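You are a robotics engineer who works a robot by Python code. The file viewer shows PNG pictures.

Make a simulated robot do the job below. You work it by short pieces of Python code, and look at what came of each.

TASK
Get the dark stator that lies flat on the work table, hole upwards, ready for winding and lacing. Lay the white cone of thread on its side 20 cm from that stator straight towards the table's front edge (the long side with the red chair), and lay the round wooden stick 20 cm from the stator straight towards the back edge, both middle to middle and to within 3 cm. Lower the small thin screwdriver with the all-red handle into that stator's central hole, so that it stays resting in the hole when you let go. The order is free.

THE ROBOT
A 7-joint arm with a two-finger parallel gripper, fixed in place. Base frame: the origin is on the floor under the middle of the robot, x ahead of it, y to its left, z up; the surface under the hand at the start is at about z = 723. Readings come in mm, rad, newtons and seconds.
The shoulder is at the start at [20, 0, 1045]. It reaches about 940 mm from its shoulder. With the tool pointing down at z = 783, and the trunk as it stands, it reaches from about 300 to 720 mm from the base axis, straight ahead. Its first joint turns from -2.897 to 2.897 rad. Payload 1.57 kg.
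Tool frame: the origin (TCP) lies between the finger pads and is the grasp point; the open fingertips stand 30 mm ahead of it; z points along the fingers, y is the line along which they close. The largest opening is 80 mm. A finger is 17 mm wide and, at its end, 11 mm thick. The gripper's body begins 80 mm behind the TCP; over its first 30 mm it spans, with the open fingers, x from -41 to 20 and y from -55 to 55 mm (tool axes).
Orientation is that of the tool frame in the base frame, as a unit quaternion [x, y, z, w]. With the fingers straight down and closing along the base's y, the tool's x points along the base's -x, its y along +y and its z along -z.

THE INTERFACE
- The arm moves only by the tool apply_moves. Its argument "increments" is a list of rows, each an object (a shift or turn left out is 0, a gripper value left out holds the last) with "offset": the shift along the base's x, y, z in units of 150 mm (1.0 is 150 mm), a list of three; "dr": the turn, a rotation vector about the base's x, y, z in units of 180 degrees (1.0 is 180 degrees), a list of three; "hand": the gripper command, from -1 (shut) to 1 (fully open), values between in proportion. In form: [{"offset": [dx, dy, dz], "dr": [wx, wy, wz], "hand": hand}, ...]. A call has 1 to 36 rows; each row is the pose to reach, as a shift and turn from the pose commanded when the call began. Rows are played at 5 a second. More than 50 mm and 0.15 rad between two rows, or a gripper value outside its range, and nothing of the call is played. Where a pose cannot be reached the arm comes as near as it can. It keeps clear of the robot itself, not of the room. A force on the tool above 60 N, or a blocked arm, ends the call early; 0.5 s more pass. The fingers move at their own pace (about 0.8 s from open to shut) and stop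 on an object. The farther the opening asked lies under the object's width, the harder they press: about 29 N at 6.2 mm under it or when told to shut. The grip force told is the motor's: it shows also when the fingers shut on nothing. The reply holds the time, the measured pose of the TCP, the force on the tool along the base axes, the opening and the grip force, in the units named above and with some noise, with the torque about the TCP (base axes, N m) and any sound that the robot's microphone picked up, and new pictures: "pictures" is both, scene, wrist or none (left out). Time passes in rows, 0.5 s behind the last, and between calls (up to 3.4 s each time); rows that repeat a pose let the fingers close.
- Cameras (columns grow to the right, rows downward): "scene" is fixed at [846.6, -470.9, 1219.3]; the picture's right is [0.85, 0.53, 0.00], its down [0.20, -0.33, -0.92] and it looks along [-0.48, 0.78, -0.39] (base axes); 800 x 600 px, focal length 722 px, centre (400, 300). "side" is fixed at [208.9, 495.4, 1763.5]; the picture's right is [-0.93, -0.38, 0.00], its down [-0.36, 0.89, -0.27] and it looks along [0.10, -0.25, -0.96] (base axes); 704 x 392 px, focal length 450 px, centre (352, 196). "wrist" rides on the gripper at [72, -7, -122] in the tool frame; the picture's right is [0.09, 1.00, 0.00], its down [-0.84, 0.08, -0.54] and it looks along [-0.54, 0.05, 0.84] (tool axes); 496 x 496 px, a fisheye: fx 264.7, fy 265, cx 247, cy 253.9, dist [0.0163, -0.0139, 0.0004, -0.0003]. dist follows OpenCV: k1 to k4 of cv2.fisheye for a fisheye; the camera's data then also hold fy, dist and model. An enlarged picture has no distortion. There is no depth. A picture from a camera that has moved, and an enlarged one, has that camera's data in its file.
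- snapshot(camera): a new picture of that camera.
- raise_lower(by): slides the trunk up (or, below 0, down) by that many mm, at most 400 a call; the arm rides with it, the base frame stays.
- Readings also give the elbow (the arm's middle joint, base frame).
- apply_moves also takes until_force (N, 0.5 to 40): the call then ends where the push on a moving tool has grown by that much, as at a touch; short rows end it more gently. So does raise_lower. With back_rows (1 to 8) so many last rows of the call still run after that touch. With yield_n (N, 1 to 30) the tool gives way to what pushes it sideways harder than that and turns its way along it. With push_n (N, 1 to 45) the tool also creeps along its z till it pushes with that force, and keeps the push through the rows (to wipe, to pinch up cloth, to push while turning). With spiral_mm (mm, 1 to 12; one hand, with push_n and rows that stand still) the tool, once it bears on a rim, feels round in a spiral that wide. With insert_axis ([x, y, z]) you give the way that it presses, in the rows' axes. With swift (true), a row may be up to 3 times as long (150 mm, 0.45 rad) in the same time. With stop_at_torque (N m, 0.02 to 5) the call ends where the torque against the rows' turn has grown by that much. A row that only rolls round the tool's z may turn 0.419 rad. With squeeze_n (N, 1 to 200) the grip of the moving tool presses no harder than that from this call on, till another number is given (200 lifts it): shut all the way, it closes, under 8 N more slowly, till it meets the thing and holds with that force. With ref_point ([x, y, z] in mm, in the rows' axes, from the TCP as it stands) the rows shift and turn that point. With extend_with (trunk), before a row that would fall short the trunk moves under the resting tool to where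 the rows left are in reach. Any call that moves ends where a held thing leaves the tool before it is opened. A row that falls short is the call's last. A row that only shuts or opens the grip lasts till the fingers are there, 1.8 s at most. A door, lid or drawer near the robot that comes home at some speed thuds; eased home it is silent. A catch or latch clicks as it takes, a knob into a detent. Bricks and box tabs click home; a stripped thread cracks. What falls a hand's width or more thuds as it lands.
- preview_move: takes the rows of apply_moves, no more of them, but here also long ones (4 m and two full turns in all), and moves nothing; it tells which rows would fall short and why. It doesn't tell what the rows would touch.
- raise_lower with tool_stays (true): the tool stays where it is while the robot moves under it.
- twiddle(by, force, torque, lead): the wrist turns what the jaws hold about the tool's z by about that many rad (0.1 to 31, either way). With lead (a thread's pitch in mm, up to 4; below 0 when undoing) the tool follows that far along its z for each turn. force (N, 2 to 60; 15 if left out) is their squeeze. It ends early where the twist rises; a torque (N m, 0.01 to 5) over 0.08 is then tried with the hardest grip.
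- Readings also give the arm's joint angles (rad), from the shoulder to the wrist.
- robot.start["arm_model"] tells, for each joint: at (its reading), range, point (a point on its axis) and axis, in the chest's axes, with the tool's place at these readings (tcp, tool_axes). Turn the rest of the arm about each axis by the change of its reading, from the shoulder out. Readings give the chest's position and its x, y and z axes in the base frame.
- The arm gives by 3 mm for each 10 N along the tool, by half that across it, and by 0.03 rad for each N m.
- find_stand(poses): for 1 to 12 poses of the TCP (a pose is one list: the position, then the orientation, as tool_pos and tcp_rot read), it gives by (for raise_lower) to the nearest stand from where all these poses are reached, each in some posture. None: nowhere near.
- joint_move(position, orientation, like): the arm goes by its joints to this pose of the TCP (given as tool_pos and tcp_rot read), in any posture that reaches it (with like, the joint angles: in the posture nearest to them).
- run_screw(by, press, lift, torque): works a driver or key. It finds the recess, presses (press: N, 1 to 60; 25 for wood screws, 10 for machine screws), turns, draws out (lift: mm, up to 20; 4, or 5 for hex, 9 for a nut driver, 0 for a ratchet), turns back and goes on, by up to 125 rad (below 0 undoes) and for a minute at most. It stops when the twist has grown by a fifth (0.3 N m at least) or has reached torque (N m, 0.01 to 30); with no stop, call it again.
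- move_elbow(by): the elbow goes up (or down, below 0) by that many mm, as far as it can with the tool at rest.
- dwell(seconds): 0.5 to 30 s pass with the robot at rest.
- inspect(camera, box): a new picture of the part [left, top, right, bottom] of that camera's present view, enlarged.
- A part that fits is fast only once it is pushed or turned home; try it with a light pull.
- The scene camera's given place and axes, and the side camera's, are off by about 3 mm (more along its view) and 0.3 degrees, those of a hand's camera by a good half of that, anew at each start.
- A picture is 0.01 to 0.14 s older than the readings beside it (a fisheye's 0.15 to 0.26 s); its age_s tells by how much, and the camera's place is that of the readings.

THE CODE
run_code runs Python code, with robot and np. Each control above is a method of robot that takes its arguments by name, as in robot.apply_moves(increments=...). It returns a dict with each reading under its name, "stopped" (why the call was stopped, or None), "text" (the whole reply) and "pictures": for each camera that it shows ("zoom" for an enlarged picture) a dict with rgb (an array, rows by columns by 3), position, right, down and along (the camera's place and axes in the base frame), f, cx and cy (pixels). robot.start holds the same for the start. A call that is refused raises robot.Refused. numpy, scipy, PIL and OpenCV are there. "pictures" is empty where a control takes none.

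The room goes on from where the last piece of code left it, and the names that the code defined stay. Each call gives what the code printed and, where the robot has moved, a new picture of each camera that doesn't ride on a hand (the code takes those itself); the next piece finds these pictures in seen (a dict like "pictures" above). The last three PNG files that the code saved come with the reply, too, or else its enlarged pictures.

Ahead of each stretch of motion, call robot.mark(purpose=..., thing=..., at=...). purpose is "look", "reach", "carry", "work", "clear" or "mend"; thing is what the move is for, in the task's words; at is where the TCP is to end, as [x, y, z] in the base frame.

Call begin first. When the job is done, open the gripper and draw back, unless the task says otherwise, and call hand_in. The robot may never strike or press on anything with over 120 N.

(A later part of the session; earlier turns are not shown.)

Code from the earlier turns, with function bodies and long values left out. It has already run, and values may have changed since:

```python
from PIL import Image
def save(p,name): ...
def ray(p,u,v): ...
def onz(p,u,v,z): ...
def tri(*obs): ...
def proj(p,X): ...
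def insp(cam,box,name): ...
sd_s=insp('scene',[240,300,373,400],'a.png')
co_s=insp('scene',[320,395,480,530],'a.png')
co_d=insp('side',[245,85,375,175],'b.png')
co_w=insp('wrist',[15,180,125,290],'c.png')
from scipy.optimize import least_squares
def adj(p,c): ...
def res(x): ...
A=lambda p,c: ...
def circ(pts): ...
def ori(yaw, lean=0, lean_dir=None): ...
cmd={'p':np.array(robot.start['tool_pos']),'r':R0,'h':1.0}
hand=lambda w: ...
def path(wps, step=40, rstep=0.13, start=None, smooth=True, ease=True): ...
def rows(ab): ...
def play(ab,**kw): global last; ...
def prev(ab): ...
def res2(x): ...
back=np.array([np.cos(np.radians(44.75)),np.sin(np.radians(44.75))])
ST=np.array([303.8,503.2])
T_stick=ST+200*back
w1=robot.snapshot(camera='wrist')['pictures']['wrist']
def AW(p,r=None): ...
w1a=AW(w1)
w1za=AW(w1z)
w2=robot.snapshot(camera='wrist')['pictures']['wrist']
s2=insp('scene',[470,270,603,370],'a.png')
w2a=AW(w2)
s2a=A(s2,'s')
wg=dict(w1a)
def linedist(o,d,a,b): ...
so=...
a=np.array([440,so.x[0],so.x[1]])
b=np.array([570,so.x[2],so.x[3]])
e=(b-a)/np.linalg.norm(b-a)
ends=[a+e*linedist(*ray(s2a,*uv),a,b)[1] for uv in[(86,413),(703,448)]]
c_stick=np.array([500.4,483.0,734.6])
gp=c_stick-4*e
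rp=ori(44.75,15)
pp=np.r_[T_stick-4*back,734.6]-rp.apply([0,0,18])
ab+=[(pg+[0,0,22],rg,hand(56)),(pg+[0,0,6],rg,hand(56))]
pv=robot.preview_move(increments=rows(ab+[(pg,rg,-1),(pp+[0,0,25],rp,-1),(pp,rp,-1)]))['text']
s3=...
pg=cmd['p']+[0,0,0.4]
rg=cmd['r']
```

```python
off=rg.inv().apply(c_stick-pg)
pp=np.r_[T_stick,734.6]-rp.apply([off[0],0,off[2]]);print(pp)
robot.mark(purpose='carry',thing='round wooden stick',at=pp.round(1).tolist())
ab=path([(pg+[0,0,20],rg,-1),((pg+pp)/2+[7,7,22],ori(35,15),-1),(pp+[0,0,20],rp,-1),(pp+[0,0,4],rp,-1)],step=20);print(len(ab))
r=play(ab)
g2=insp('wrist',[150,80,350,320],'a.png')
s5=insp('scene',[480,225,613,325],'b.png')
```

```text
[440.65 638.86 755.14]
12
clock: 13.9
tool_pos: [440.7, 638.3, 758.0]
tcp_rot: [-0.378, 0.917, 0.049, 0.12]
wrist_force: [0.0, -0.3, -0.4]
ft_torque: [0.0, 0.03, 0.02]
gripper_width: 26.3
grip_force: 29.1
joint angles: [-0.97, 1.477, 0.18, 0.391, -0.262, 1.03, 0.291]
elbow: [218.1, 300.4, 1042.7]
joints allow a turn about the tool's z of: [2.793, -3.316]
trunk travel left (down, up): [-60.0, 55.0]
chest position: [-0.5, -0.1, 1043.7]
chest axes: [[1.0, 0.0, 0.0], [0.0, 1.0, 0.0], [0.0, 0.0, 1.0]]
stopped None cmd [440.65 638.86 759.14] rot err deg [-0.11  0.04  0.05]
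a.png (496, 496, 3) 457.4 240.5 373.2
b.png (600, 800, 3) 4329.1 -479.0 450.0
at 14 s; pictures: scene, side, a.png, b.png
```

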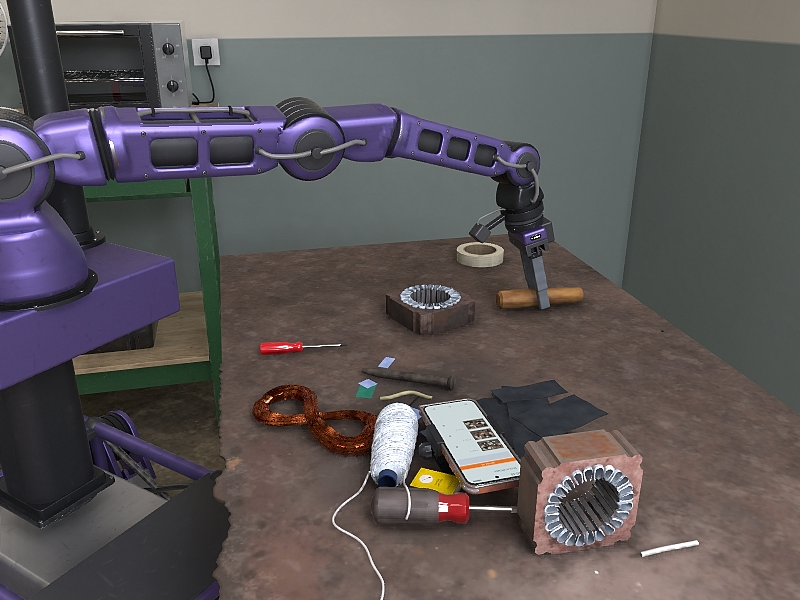

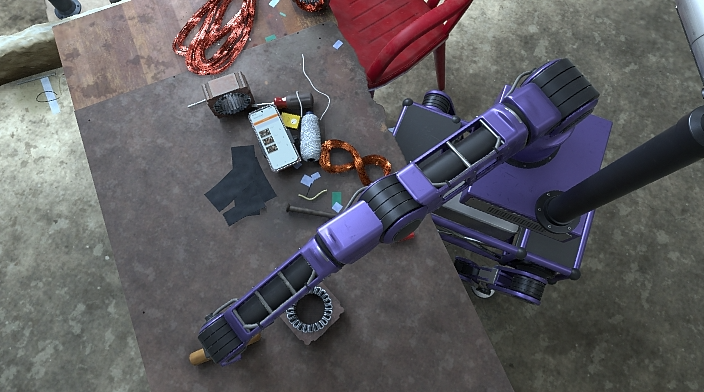

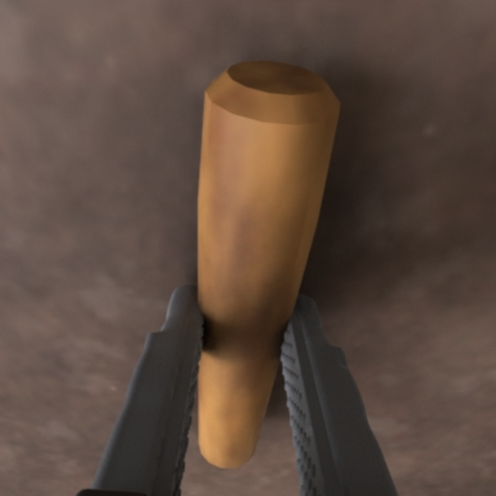

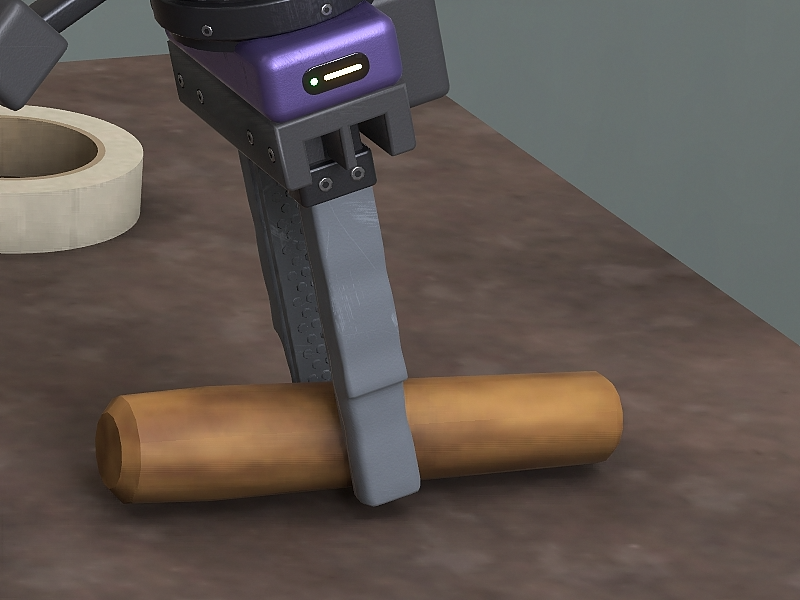

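```python
r=play([(pp+[0,0,dz],rp,-1) for dz in(2,0.3)],until_force=4)
p0=cmd['p'].copy();r0=cmd['r']
butt=np.array([150.6,253.2,729]);tip=np.array([254.2,334.6,729]);u=(tip-butt)/np.linalg.norm(tip-butt);yaw_sd=np.degrees(np.arctan2(u[1],u[0]))
rg=ori(yaw_sd,0);pg=np.r_[(butt+u*37)[:2],753.2]
up=p0-r0.apply([0,0,60])+[0,0,12]
robot.mark(purpose='clear',thing='round wooden stick',at=up.round(1).tolist())
st={'p':p0,'r':r0,'h':hand(50)}
ab=[(p0,r0,hand(50))]+path([(up,r0,hand(50))],step=35,start=st)
r=play(ab)
robot.mark(purpose='reach',thing='small thin screwdriver with the all-red handle',at=pg.round(1).tolist())
ab=path([(np.r_[ST+[20,0],850],ori(42,8),hand(46)),(pg+[0,0,75],rg,hand(40)),(pg+[0,0,30],rg,hand(40))],step=42);print(len(ab))
r=play(ab)
w3=robot.snapshot(camera='wrist')['pictures']['wrist']
w3z=insp('wrist',[150,80,350,320],'a.png')
s6=insp('scene',[240,280,373,380],'b.png')
d6=insp('side',[175,270,365,385],'c.png')
```

```text
clock: 14.7
tool_pos: [439.7, 638.2, 755.3]
tcp_rot: [-0.377, 0.917, 0.049, 0.12]
wrist_force: [0.1, -0.4, -0.7]
ft_torque: [-0.04, 0.01, 0.0]
gripper_width: 26.3
grip_force: 29.0
joint angles: [-0.972, 1.491, 0.18, 0.374, -0.262, 1.033, 0.29]
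elbow: [217.8, 299.4, 1039.0]
joints allow a turn about the tool's z of: [2.793, -3.316]
trunk travel left (down, up): [-60.0, 55.0]
chest position: [-0.4, 0.0, 1043.7]
chest axes: [[1.0, 0.0, -0.0001], [0.0, 1.0, -0.0001], [0.0001, 0.0001, 1.0]]
stopped None cmd [440.65 638.86 755.44] rot err deg [-0.1   0.05 -0.06]
clock: 16.6
tool_pos: [428.8, 627.1, 824.8]
tcp_rot: [-0.376, 0.917, 0.047, 0.12]
wrist_force: [0.1, -0.2, -0.3]
ft_torque: [-0.01, 0.01, -0.03]
gripper_width: 49.8
grip_force: 0.0
joint angles: [-0.955, 1.243, 0.169, 0.682, -0.262, 0.983, 0.328]
elbow: [217.9, 292.4, 1127.2]
joints allow a turn about the tool's z of: [2.967, -3.491]
trunk travel left (down, up): [-60.0, 55.0]
chest position: [-0.5, 0.0, 1043.7]
chest axes: [[1.0, 0.0, -0.0001], [0.0, 1.0, -0.0001], [0.0001, 0.0001, 1.0]]
stopped None cmd [429.62 627.93 825.4 ] rot err deg [-0.29 -0.03 -0.19]
13
clock: 19.7
tool_pos: [179.9, 273.4, 783.8]
tcp_rot: [-0.329, 0.944, -0.001, -0.002]
wrist_force: [-0.1, -0.2, -1.0]
ft_torque: [0.01, 0.02, 0.01]
gripper_width: 40.5
grip_force: 0.0
joint angles: [-0.942, 0.511, 0.108, 2.414, -0.227, 0.229, 0.586]
elbow: [139.2, 170.1, 1341.8]
joints allow a turn about the tool's z of: [3.665, -4.538]
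trunk travel left (down, up): [-60.0, 55.0]
chest position: [-0.5, -0.2, 1043.8]
chest axes: [[1.0, 0.0, 0.0], [0.0, 1.0, 0.0001], [0.0, -0.0001, 1.0]]
stopped None cmd [179.69 276.06 783.2 ] rot err deg [-0.18  0.18  0.27]
a.png (496, 496, 3) 457.4 240.5 373.2
b.png (600, 800, 3) 4329.1 961.0 120.0
c.png (392, 704, 3) 1533.8 631.5 -252.2
at 20 s; pictures: scene, side, a.png, b.png, c.png
```

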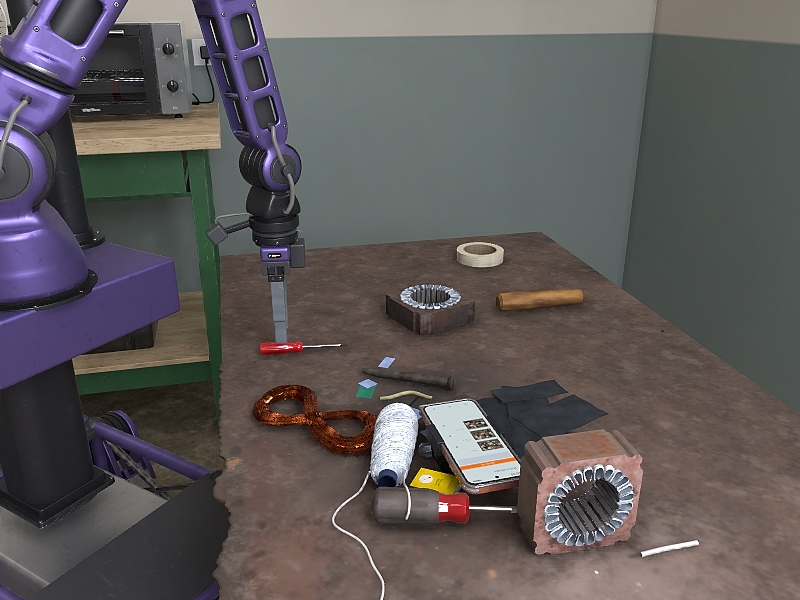

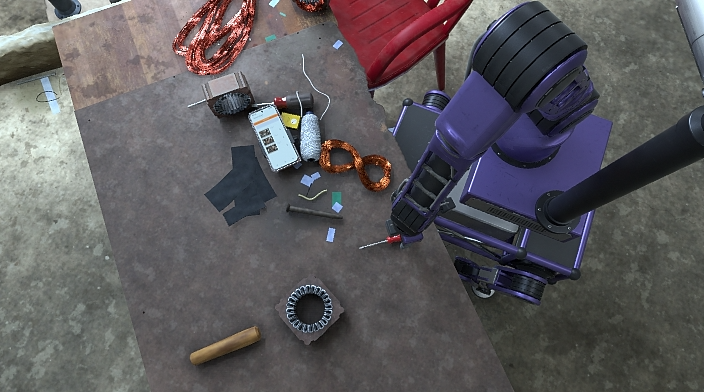

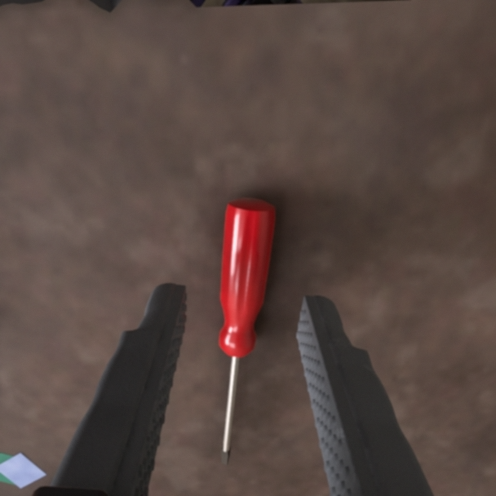

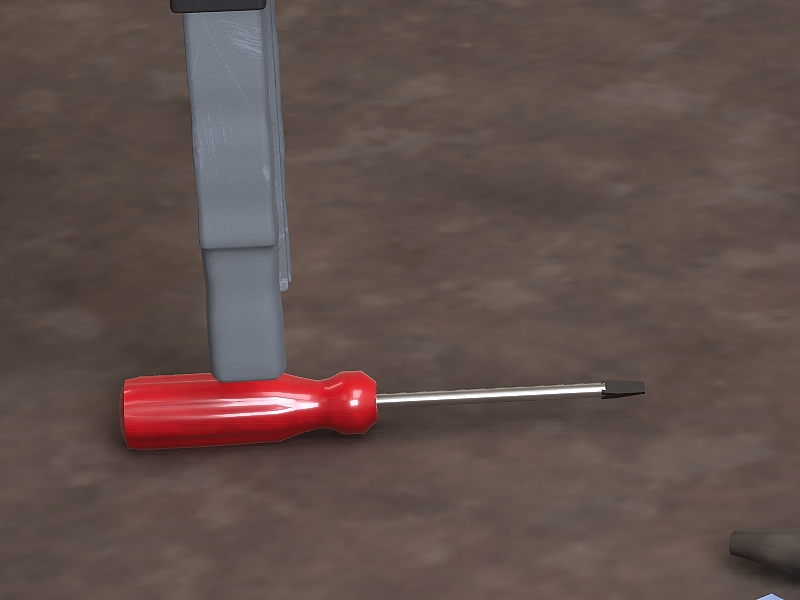

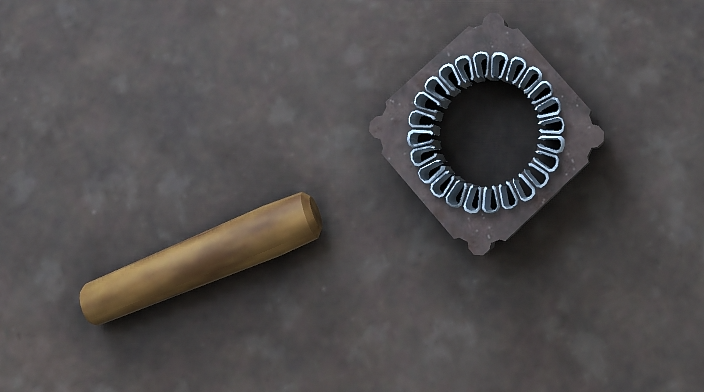

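```python
d=A(d6,'d');m=(onz(d,85,304,734)+onz(d,316,214,736))/2;sc=onz(d,487,133,761);lat=np.array([-back[1],back[0]])
print('stick',m,'stator',sc,'along',(m-sc)[:2]@back,'across',(m-sc)[:2]@lat)
rr=robot.snapshot(camera='wrist');print({k:v for k,v in rr.items() if k not in('pictures',)})
for ww in(w3z,AW(w3z)):
    print(ww['position'],tri((ww,226.5,464),(A(sd_s,'s'),645,267)),tri((ww,235.5,355),(A(sd_s,'s'),377,280)),tri((ww,251,206),(A(sd_s,'s'),122,294)))
print('finger corner proj',[proj(A(s6,'s'),np.array(last['tool_pos'])+rg.apply(v)) for v in[(8.5,-31,30),(-8.5,-31,30)]])
```

```text
stick [442.71 644.66 735.  ] stator [303.08 503.63 761.  ] along 198.45703755190965 across 1.855729764400098
{'stopped': None, 'text': 'taken', 'taken': ''}
[126.5 225.9 905.1] (array([253.3, 337.1, 728.3]), [1.2, 1.2]) (array([201.2, 294.2, 729.2]), [1.7, 1.7]) (array([151.1, 254.8, 728.4]), [1.7, 1.7])
[126.41 224.36 904.59] (array([253.8, 335.7, 728.4]), [0.5, 0.5]) (array([201.6, 292.8, 729.5]), [1.0, 1.0]) (array([151.5, 253.5, 728.8]), [1.1, 1.1])
finger corner proj [array([[218.25, 375.23]]), array([[288.65, 371.76]])]
at 20 s; pictures: none, as the robot has not moved
```

```python
pg=pg+[0.3,0.7,0]
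r=play([(pg+[0,0,dz],rg,hand(40)) for dz in(15,4)])
r=play([(pg+[0,0,dz],rg,hand(40)) for dz in(2,0.5,-1,-2.5,-4,-5.5)],until_force=4)
g3=insp('wrist',[150,80,350,320],'a.png')
s7=insp('scene',[240,280,373,380],'b.png')
```

```text
clock: 20.5
tool_pos: [179.8, 276.1, 756.2]
tcp_rot: [-0.329, 0.944, -0.001, -0.002]
wrist_force: [0.2, 0.5, 0.9]
ft_torque: [0.03, -0.01, 0.02]
gripper_width: 40.5
grip_force: 0.1
joint angles: [-0.983, 0.6, 0.068, 2.395, -0.239, 0.154, 0.604]
elbow: [146.4, 196.5, 1320.4]
joints allow a turn about the tool's z of: [3.84, -4.538]
trunk travel left (down, up): [-60.0, 55.0]
chest position: [-0.5, -0.1, 1043.7]
chest axes: [[1.0, 0.0, 0.0], [0.0, 1.0, -0.0001], [0.0, 0.0001, 1.0]]
stopped None cmd [179.99 276.76 757.2 ] rot err deg [-0.18  0.18  0.27]
clock: 21.7
tool_pos: [179.0, 276.6, 753.7]
tcp_rot: [-0.329, 0.944, -0.001, -0.002]
wrist_force: [-0.4, -0.3, 0.0]
ft_torque: [0.04, -0.03, 0.06]
gripper_width: 40.5
grip_force: 0.0
joint angles: [-0.988, 0.609, 0.063, 2.393, -0.239, 0.147, 0.606]
elbow: [149.2, 198.7, 1317.9]
joints allow a turn about the tool's z of: [3.84, -4.538]
trunk travel left (down, up): [-60.0, 55.0]
chest position: [-0.5, -0.1, 1043.7]
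chest axes: [[1.0, 0.0, 0.0], [0.0, 1.0, 0.0], [0.0, 0.0, 1.0]]
stopped in row 4: the force on the tool changed by as much as was asked; the commanded pose now lies on the row's line, as far along as the tool got
stopped stopped in row 4: the force on the tool changed by as much as was asked; the commanded pose now lies on the row's line, as far along as the tool got cmd [179.  276.6 753.7] rot err deg [0. 0. 0.]
a.png (496, 496, 3) 457.4 240.5 373.2
b.png (600, 800, 3) 4329.1 961.0 120.0
at 22 s; pictures: scene, side, a.png, b.png
```

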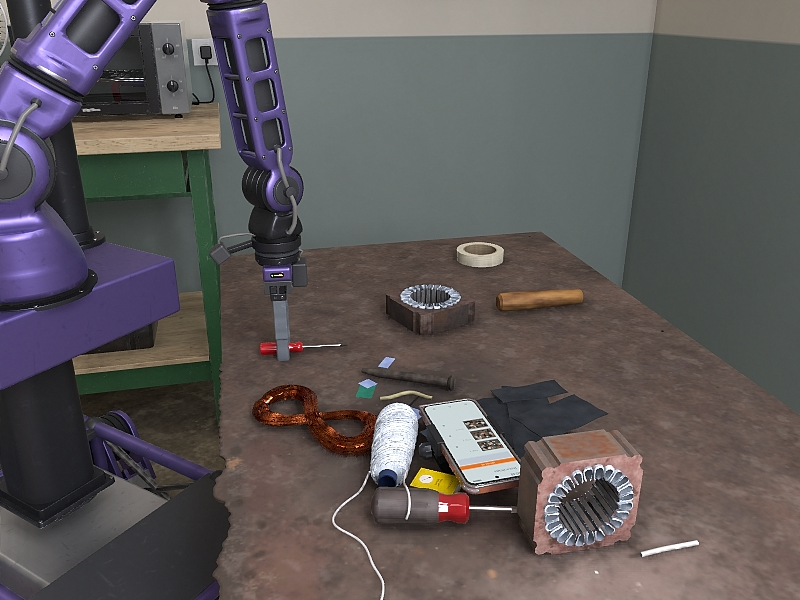

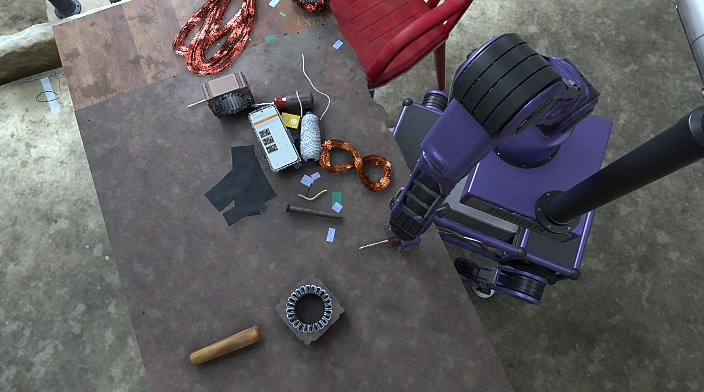

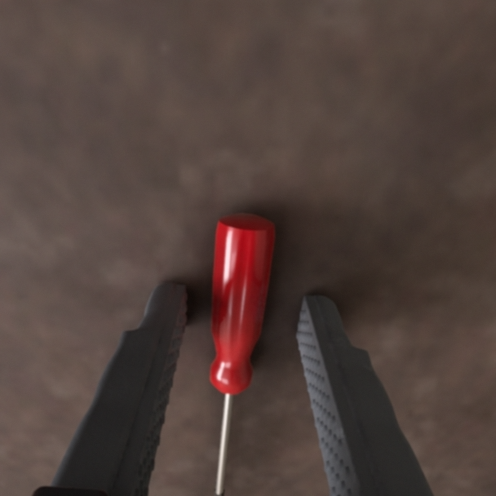

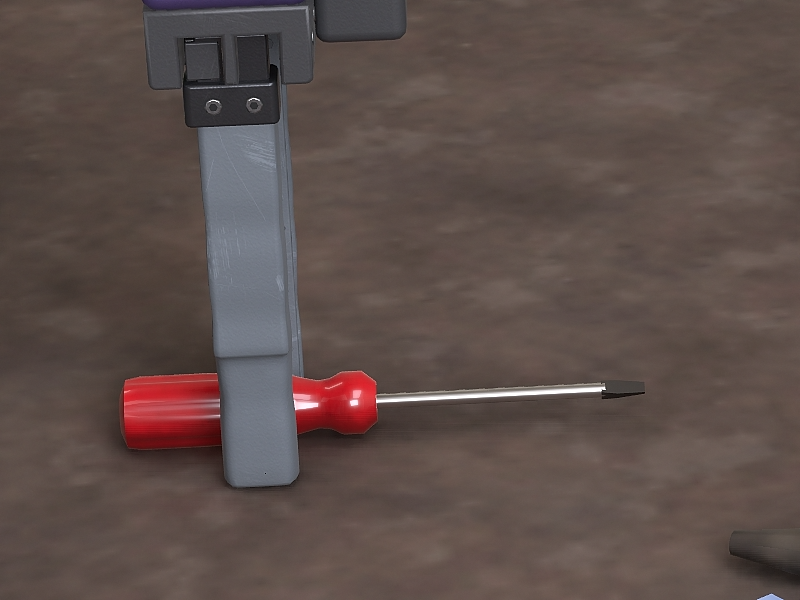

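```python
pg=cmd['p']+[0.6,-0.8,-0.4];rg=cmd['r']
r=play([(pg,rg,-1)],squeeze_n=16)
g4=insp('wrist',[150,80,350,320],'a.png')
assert 14<r['gripper_width']<20
G=np.array([0,0,23.]);hd=60.6;hv=np.array([np.cos(np.radians(hd)),np.sin(np.radians(hd))])
rp=ori(hd,47);Gend=np.r_[ST+3.5*hv,722+33.5];pend=Gend-rp.apply(G)
robot.mark(purpose='carry',thing='small thin screwdriver with the all-red handle',at=pend.round(1).tolist())
rm=ori(55,24,60);Gm=np.r_[(pg[:2]+Gend[:2])/2,812]
ab=path([(pg+[3,6,45],ori(42,0),-1),(Gm-rm.apply(G),rm,-1),(pend+[0,0,64],rp,-1),(pend+[0,0,50],rp,-1)],step=24,rstep=0.09);print(len(ab))
pv=robot.preview_move(increments=rows(ab))['text'];print(pv)
if pv.startswith('every'):
    r=play(ab)
    g5=insp('wrist',[150,80,350,320],'a.png')
    s8=insp('scene',[350,215,510,335],'b.png')
    d8=insp('side',[245,272,375,346],'c.png')
```

```text
clock: 22.8
tool_pos: [179.4, 276.2, 753.4]
tcp_rot: [-0.329, 0.944, 0.0, -0.001]
wrist_force: [-0.2, 0.1, 0.4]
ft_torque: [-0.02, 0.01, 0.01]
gripper_width: 18.0
grip_force: 6.4
joint angles: [-0.991, 0.607, 0.059, 2.396, -0.239, 0.143, 0.607]
elbow: [144.0, 200.0, 1318.7]
joints allow a turn about the tool's z of: [3.84, -4.538]
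trunk travel left (down, up): [-60.0, 55.0]
chest position: [-0.5, -0.1, 1043.7]
chest axes: [[1.0, 0.0, 0.0], [0.0, 1.0, 0.0], [0.0, 0.0, 1.0]]
stopped None cmd [179.6 275.8 753.3] rot err deg [ 0.15 -0.07 -0.  ]
a.png (496, 496, 3) 457.4 240.5 373.2
14
every row is in reach
clock: 26.1
tool_pos: [297.9, 491.7, 821.4]
tcp_rot: [-0.462, 0.793, 0.2, 0.344]
wrist_force: [0.4, -0.5, -0.3]
ft_torque: [-0.01, -0.01, -0.01]
gripper_width: 17.8
grip_force: 14.7
joint angles: [-1.342, 0.728, -0.323, 2.133, -0.229, -0.529, 0.38]
elbow: [92.7, 254.8, 1289.3]
joints allow a turn about the tool's z of: [5.061, -1.92]
trunk travel left (down, up): [-60.0, 55.0]
chest position: [-0.5, -0.1, 1043.7]
chest axes: [[1.0, 0.0, 0.0], [0.0, 1.0, 0.0], [0.0, 0.0, 1.0]]
stopped None cmd [297.26 491.59 821.19] rot err deg [-0.12  0.03 -0.17]
a.png (496, 496, 3) 457.4 240.5 373.2
b.png (600, 800, 3) 3607.6 250.0 425.0
c.png (392, 704, 3) 2383.6 574.5 -402.6
at 26 s; pictures: scene, side, a.png, b.png, c.png
```

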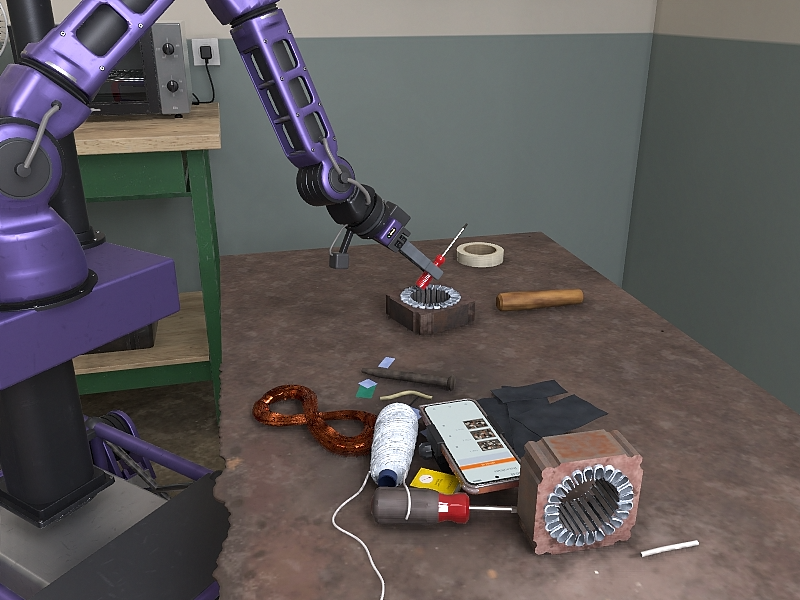

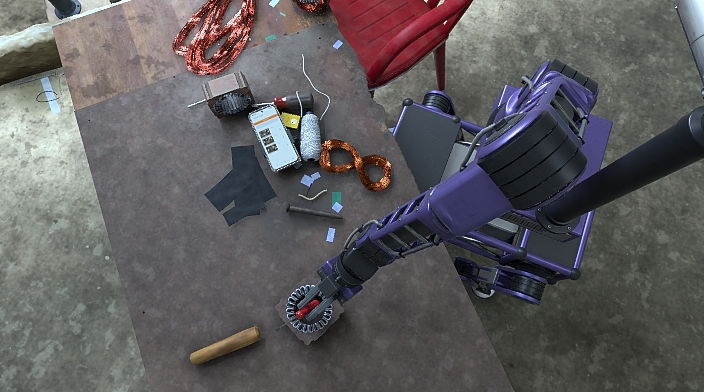

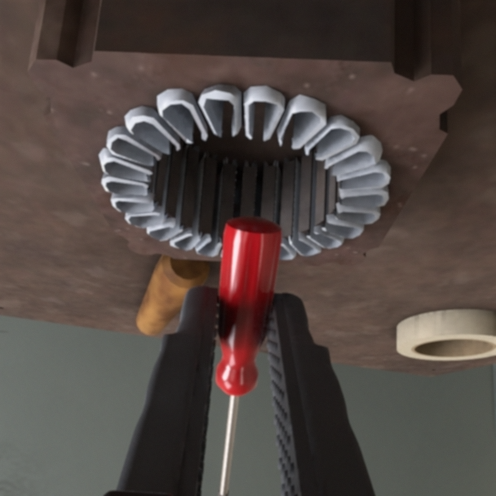

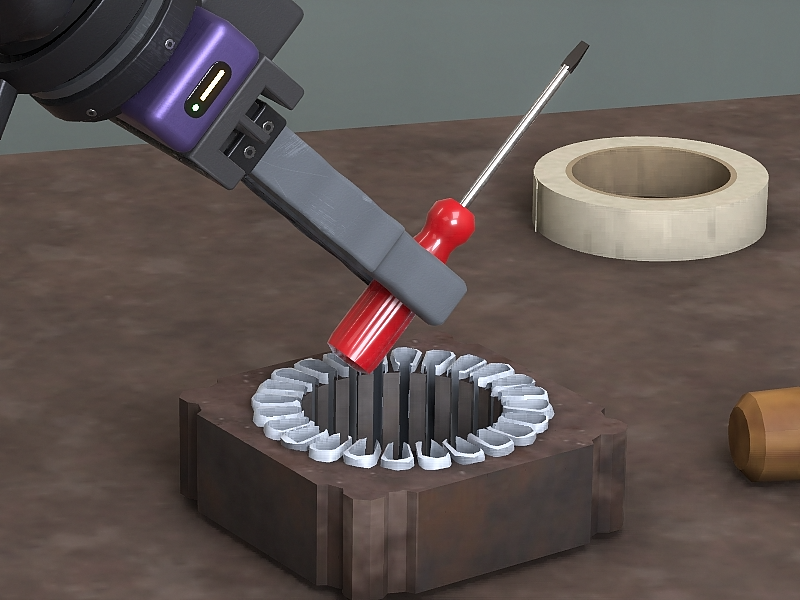

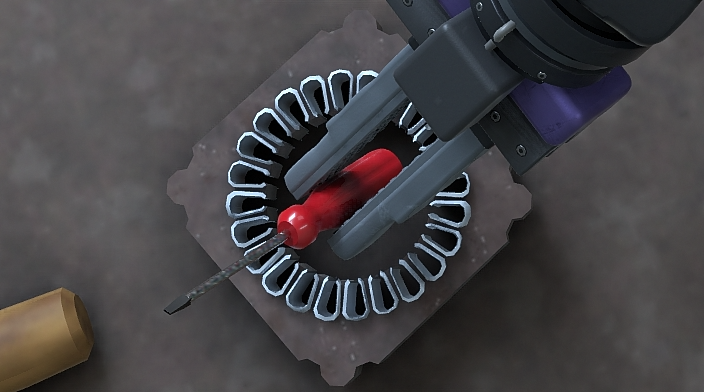

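```python
s=A(s8,'s');d=A(d8,'d');lv=np.array([-hv[1],hv[0]]);H=np.array([303.5,503.2])
loc=lambda X:np.array([(X[:2]-H)@hv,(X[:2]-H)@lv,X[2]])
t_=tri((s,586,43),(d,166,312));n_=tri((s,462,206),(d,286,234));print(t_,n_)
ax=(t_[0]-n_[0]);ax/=np.linalg.norm(ax);b_=n_[0]-ax*64
print('tip',loc(t_[0]),'neck',loc(n_[0]),'butt',loc(b_),'G',loc(n_[0]-ax*28),'angle',np.degrees(np.arcsin(ax[2])),proj(s,b_))
print('finger tips',loc(onz(d,291,190,806)),loc(onz(d,338,254,806)))
w=AW(g5);print('hole wrist',[loc(onz(w,*uv,761.5)) for uv in[(151,178),(339,192),(243,137),(240,240)]])
print('finger step corner',loc(tri((s,405,230),(d,327,124))[0]))
cam=np.array(g5['position']);print('cam',cam,proj(A(seen['scene'],'s'),cam),proj(A(seen['scene'],'s'),cam-[0,0,20]))
```

```text
(array([337.2, 564.7, 875.3]), [0.2, 0.2]) (array([313.8, 525.2, 826. ]), [0.1, 0.1])
tip [ 70.12   0.83 875.3 ] neck [ 24.22   1.83 826.  ] butt [-19.38   2.77 779.16] G [  5.15   2.24 805.51] angle 47.03862848414046 [[345.37 360.71]]
finger tips [ 14.51 -12.03 806.  ] [ 14.48  18.72 806.  ]
hole wrist [array([-11.07, -34.78, 761.5 ]), array([-13.52,  28.  , 761.5 ]), array([-35.4 ,  -5.61, 761.5 ]), array([ 27.29,  -2.8 , 761.5 ])]
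finger step corner [-12.38 -21.21 831.  ]
cam [234.7 369.  851.6] [[347.76 260.12]] [[348.13 272.47]]
at 26 s; pictures: none, as the robot has not moved
```

```python
p0=cmd['p'].copy();sh=np.r_[-2.4*lv-0.5*hv,0]
robot.mark(purpose='carry',thing='small thin screwdriver with the all-red handle',at=(p0+sh-[0,0,53]).round(1).tolist())
r=play([(p0+sh-[0,0,dz],rp,-1) for dz in(10,20,30,40,45,49,51.5,53)],until_force=3)
g6=insp('wrist',[150,80,350,320],'a.png')
s9=insp('scene',[350,230,510,350],'b.png')
d9=insp('side',[245,272,375,346],'c.png')
```

```text
clock: 29.6
tool_pos: [298.0, 488.9, 769.5]
tcp_rot: [-0.463, 0.792, 0.2, 0.344]
wrist_force: [-0.5, -0.7, 0.3]
ft_torque: [0.0, 0.01, -0.01]
gripper_width: 17.8
grip_force: 14.6
joint angles: [-1.325, 0.873, -0.305, 2.093, -0.183, -0.63, 0.365]
elbow: [101.8, 285.3, 1248.4]
joints allow a turn about the tool's z of: [5.061, -1.92]
trunk travel left (down, up): [-60.0, 55.0]
chest position: [-0.5, -0.1, 1043.7]
chest axes: [[1.0, 0.0, 0.0], [0.0, 1.0, 0.0], [0.0, 0.0, 1.0]]
stopped in row 8: the force on the tool changed by as much as was asked; the commanded pose now lies on the row's line, as far along as the tool got
stopped stopped in row 8: the force on the tool changed by as much as was asked; the commanded pose now lies on the row's line, as far along as the tool got cmd [298.  488.9 769.5] rot err deg [0. 0. 0.]
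a.png (496, 496, 3) 457.4 240.5 373.2
b.png (600, 800, 3) 3607.6 250.0 350.0
c.png (392, 704, 3) 2383.6 574.5 -402.6
at 30 s; pictures: scene, side, a.png, b.png, c.png
```

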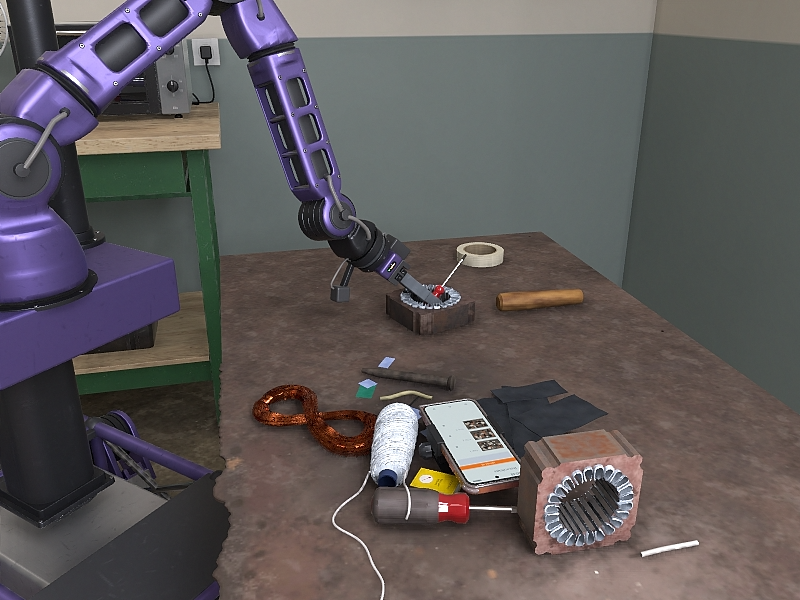

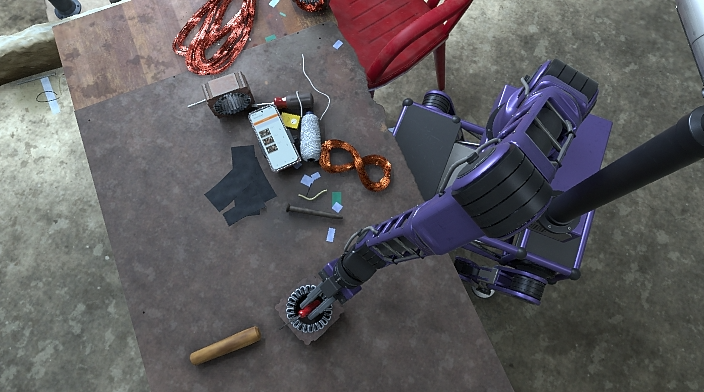

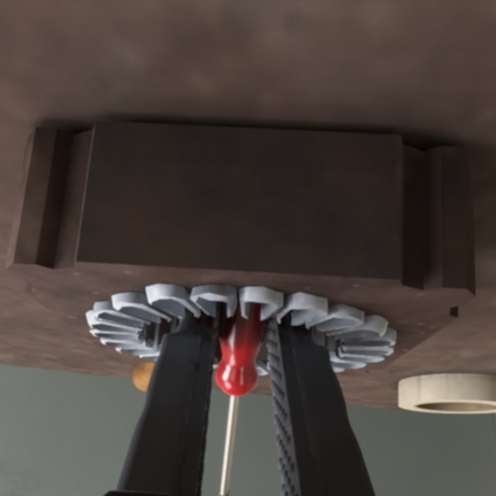

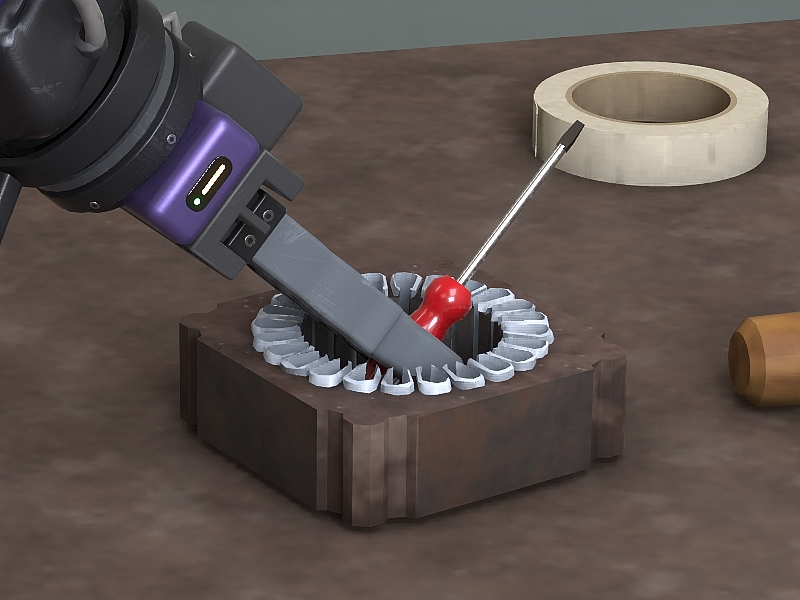

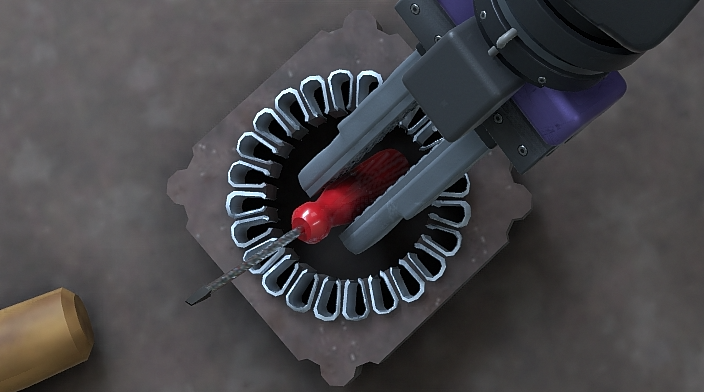

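```python
p0=cmd['p'].copy();r0=cmd['r']
up=p0-r0.apply([0,0,55])+[0,0,45]
robot.mark(purpose='clear',thing='small thin screwdriver with the all-red handle',at=up.round(1).tolist())
dv=(up-p0)
ab=[(p0,r0,hand(24))]+[(p0+dv*t,r0,hand(w_)) for t,w_ in((0.03,24),(0.12,24),(0.3,24),(0.6,24),(1,30))]
r=play(ab)
s10=insp('scene',[350,230,510,350],'a.png')
d10=insp('side',[245,272,375,346],'b.png')
d11=insp('side',[255,95,375,180],'c.png')
```

```text
clock: 32.1
tool_pos: [278.8, 455.0, 852.1]
tcp_rot: [-0.462, 0.793, 0.199, 0.343]
wrist_force: [0.8, 0.0, -0.3]
ft_torque: [0.02, -0.01, 0.0]
gripper_width: 29.5
grip_force: 0.1
joint angles: [-1.344, 0.588, -0.325, 2.281, -0.215, -0.538, 0.325]
elbow: [80.4, 222.3, 1324.1]
joints allow a turn about the tool's z of: [5.061, -1.92]
trunk travel left (down, up): [-60.0, 55.0]
chest position: [-0.5, -0.1, 1043.7]
chest axes: [[1.0, 0.0, 0.0], [0.0, 1.0, -0.0001], [0.0, 0.0001, 1.0]]
stopped None cmd [278.22 453.95 852.08] rot err deg [-0.13  0.1  -0.16]
a.png (600, 800, 3) 3607.6 250.0 350.0
b.png (392, 704, 3) 2383.6 574.5 -402.6
c.png (392, 704, 3) 2075.1 522.6 465.8
at 32 s; pictures: scene, side, a.png, b.png, c.png
```

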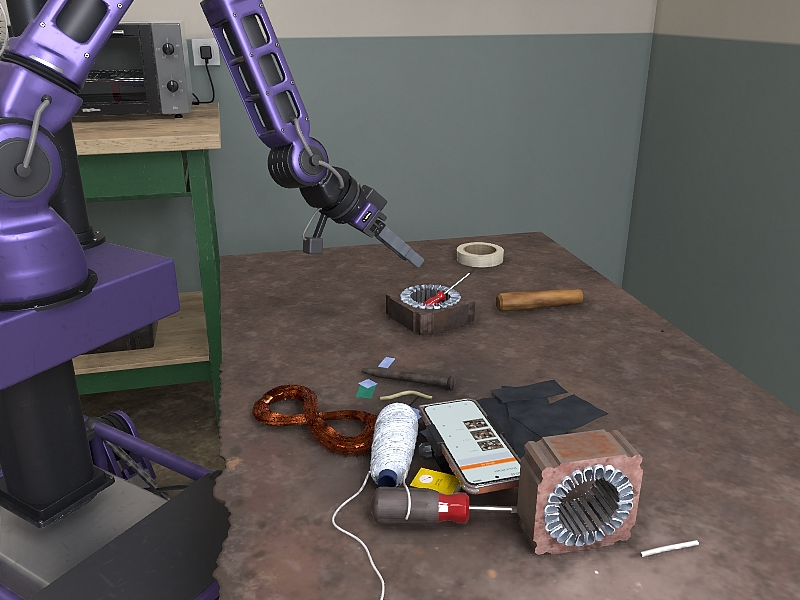

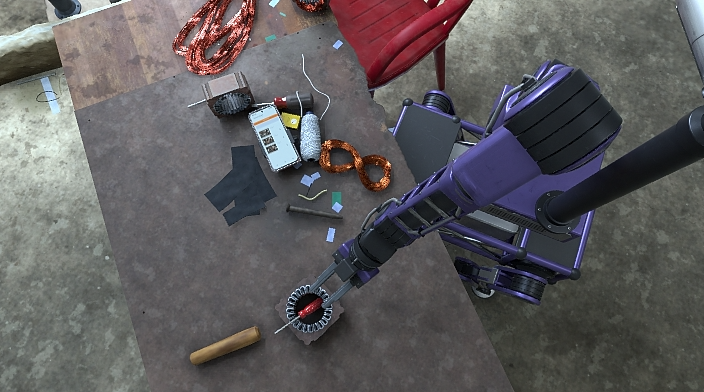

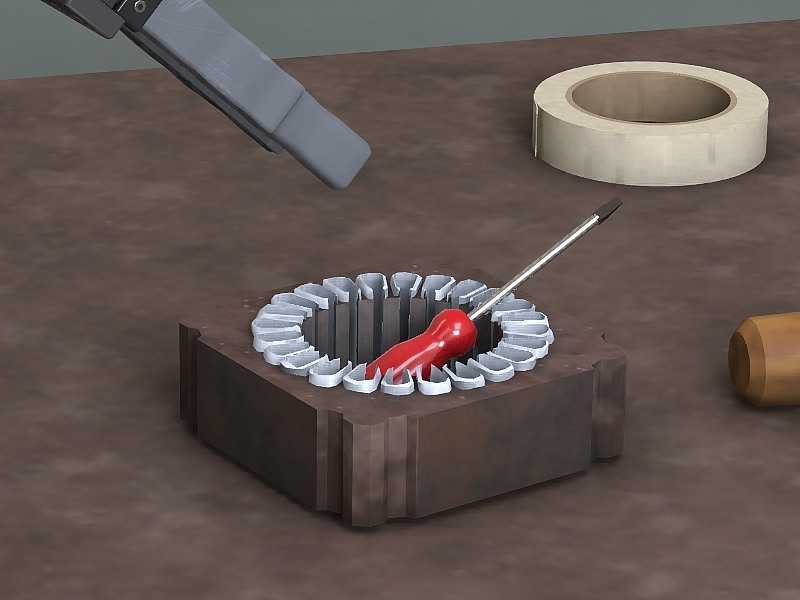

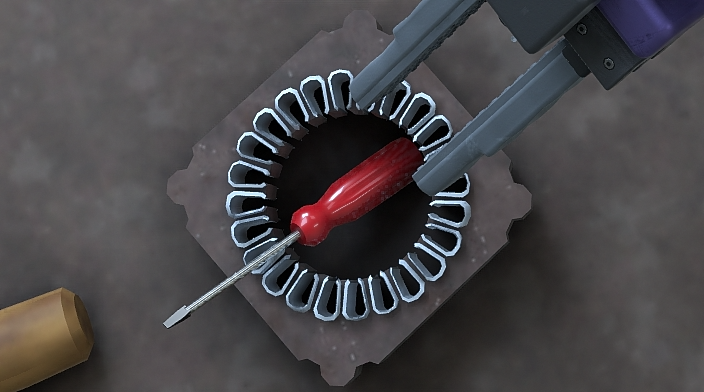

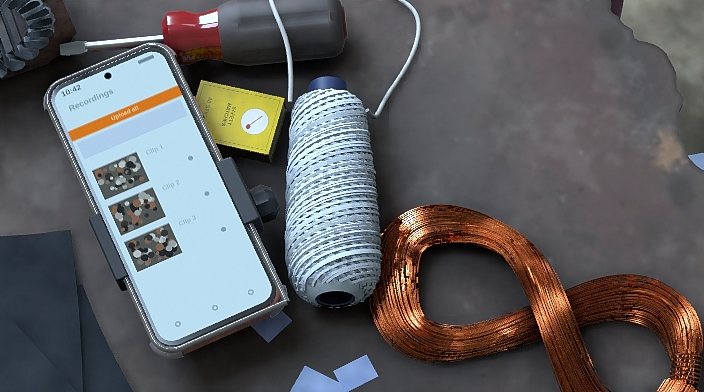

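```python
ca=tri((A(co_s,'s'),342,393),(A(co_d,'d'),350,124))[0];cb=tri((A(co_w,'w'),357,208),(A(co_d,'d'),357,325))[0]
cc=(ca+cb)/2;ce=(cb-ca)[:2];ce/=np.linalg.norm(ce);cwv=np.array([ce[1],-ce[0]]);yaw_c=np.degrees(np.arctan2(ce[1],ce[0]));print(ca,cb,cc,yaw_c)
cl=lambda X:np.array([(X[:2]-cc[:2])@ce,(X[:2]-cc[:2])@cwv,X[2]])
d=A(d11,'d')
for n,uv,z in [('coneL',(286,245),743),('coneR',(381,243),743),('coneLm',(287,160),741),('coneRm',(374,158),741),('coneLs',(290,125),740),('coneRs',(369,122),740),('knob',(278,203),735),('knob a',(262,185),738),('knob b',(268,222),732),('box1',(286,98),732),('box2',(270,155),732),('coil',(385,228),728),('coil2',(405,211),728),('coil3',(440,204),728),('clamp1',(232,157),757),('clamp2',(259,219),757),('phone edge',(205,120),755)]:
    print(n,cl(onz(d,*uv,z)))
print('clamp corner',cl(tri((A(co_s,'s'),565,214),(d,232,157))[0]))
from PIL import ImageDraw
def draw_f(p,pos,rot,w_,name,sc=1):
    im=Image.fromarray(p['rgb']).resize((p['rgb'].shape[1]*sc,p['rgb'].shape[0]*sc),Image.LANCZOS);dr=ImageDraw.Draw(im)
    for sg in(1,-1):
        for zz,th,col in((30,11,'lime'),(0,14.5,'magenta')):
            q=proj(p,[pos+rot.apply([a,sg*b,zz]) for a,b in((8.5,w_/2),(8.5,w_/2+th),(-8.5,w_/2+th),(-8.5,w_/2),(8.5,w_/2))])*sc
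            dr.line([tuple(v) for v in q],fill=col)
    im.save(name)
rg=ori(yaw_c,0);pg=np.r_[cc[:2]-15*ce,755.5]
draw_f(d,pg,rg,58,'a.png',2)
pre=pg+[0,0,70]
ab=path([(np.array([380,300,870]),ori(80,14,40),hand(46)),(pre+[0,0,25],rg,hand(58)),(pre,rg,hand(58))],step=40,rstep=0.11);print(len(ab));prev(ab)
```

```text
[497.5  68.5 736.6] [443.1 181.5 742.5] [470.3  125.   739.55] 115.70690467328856
coneL [ 31.72  24.55 743.  ]
coneR [ 33.45 -25.59 743.  ]
coneLm [-17.8  22.9 741. ]
coneRm [-16.31 -23.66 741.  ]
coneLs [-38.6   20.82 740.  ]
coneRs [-37.93 -21.73 740.  ]
knob [  4.15  28.95 735.  ]
knob a [ -5.43  36.93 738.  ]
knob b [ 13.52  34.89 732.  ]
box1 [-58.53  23.31 732.  ]
box2 [-25.33  32.85 732.  ]
coil [ 18.9  -27.35 728.  ]
coil2 [  9.69 -38.49 728.  ]
coil3 [  6.71 -57.5  728.  ]
clamp1 [-13.93  50.28 757.  ]
clamp2 [ 22.03  36.88 757.  ]
phone edge [-36.97  64.42 755.  ]
clamp corner [-13.29  50.2  758.3 ]
14
every row is in reach
at 32 s; pictures: scene, side, a.png
```

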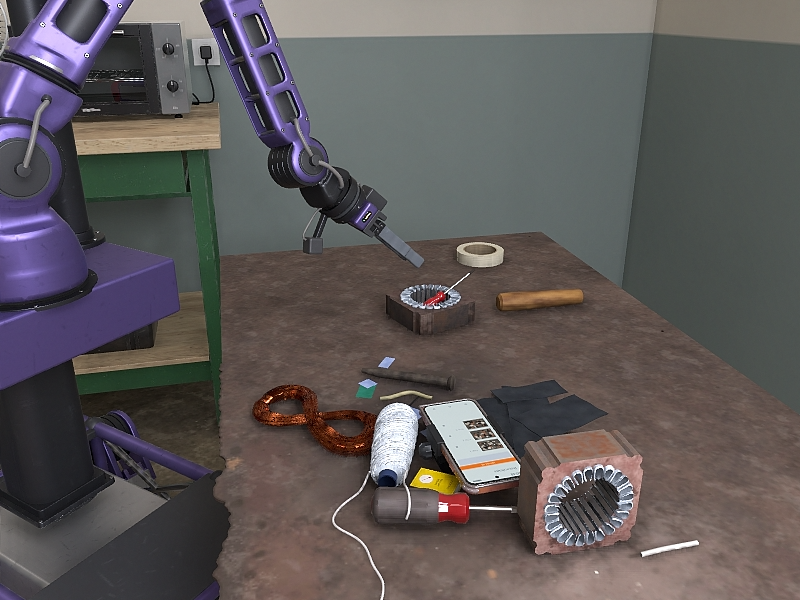

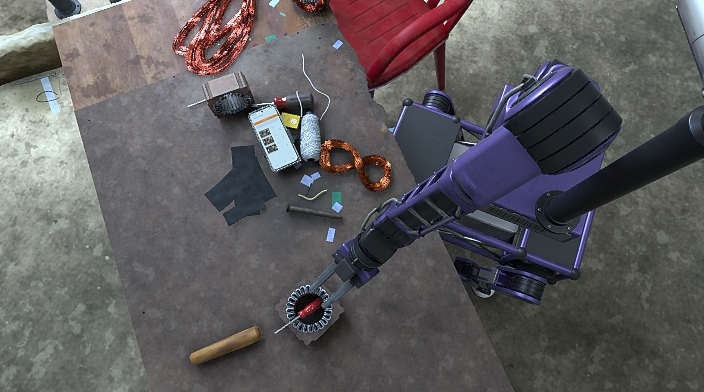

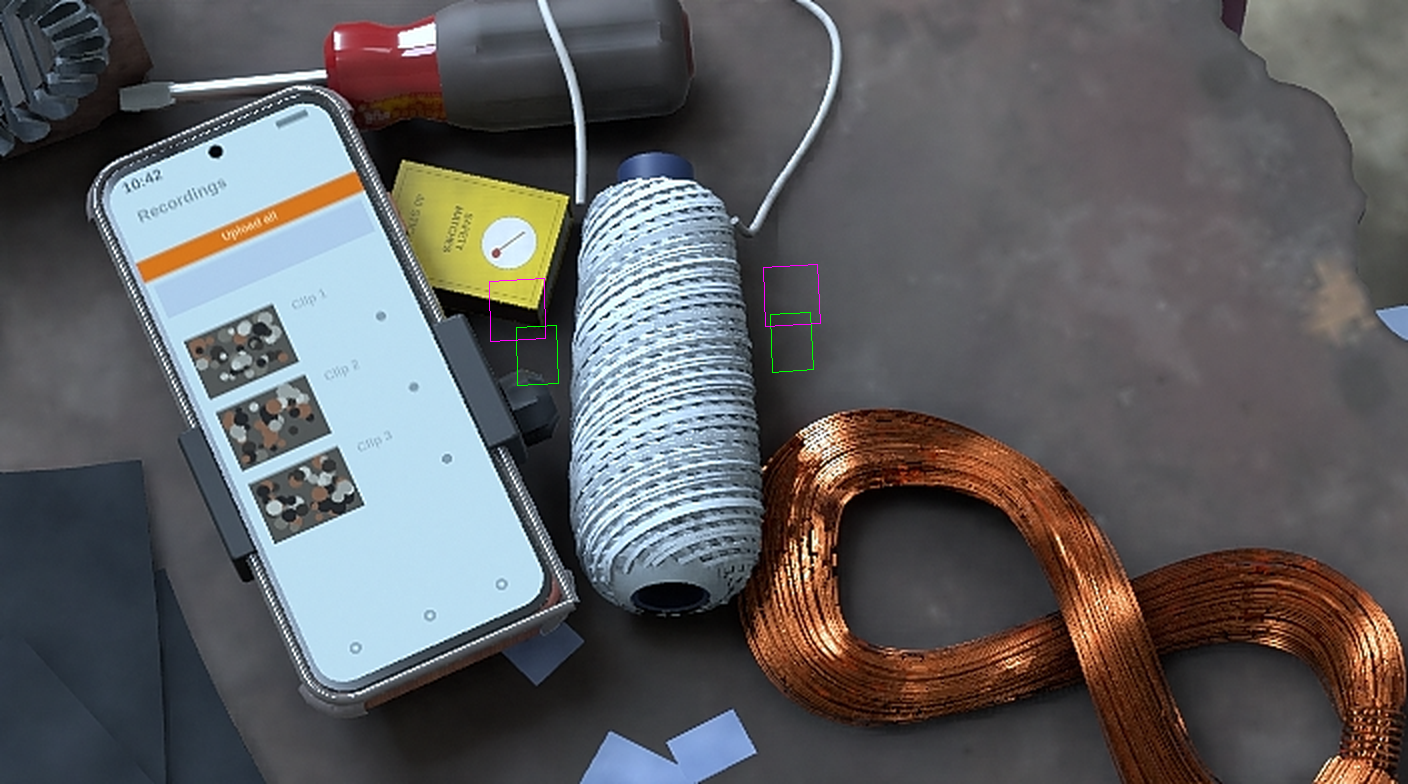

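```python
pg=np.r_[cc[:2]-15.5*ce,757.5];pre=pg+[0,0,55]
robot.mark(purpose='reach',thing='white cone of thread',at=pg.round(1).tolist())
ab=path([(np.array([385,300,870]),ori(82,18,40),hand(46)),(pre+[0,0,30],rg,hand(57)),(pre,rg,hand(57))],step=40,rstep=0.11);print(len(ab))
r=play(ab,squeeze_n=200)
w4=robot.snapshot(camera='wrist')['pictures']['wrist']
w4z=insp('wrist',[150,70,350,290],'a.png')
Image.fromarray(w4z['rgb']).resize((992,992),Image.LANCZOS).save('a.png')
s11=insp('scene',[320,370,490,520],'b.png')
```

```text
14
clock: 35.4
tool_pos: [477.0, 110.1, 812.0]
tcp_rot: [0.845, -0.535, 0.0, 0.001]
wrist_force: [0.9, -0.1, 0.5]
ft_torque: [0.01, 0.01, 0.03]
gripper_width: 56.7
grip_force: 0.0
joint angles: [0.422, 0.869, 0.867, 1.902, -0.913, 0.827, -1.065]
elbow: [294.9, -92.6, 1256.1]
joints allow a turn about the tool's z of: [5.585, -2.094]
trunk travel left (down, up): [-60.0, 55.0]
chest position: [-1.1, 0.9, 1042.8]
chest axes: [[1.0, 0.0, 0.0001], [0.0, 1.0, 0.0], [-0.0001, 0.0, 1.0]]
stopped None cmd [477.02 111.03 812.5 ] rot err deg [-0.1   0.06 -0.39]
a.png (496, 496, 3) 482.5 239.9 426.2
b.png (600, 800, 3) 2886.1 380.0 -280.0
at 35 s; pictures: scene, side, a.png, b.png
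```

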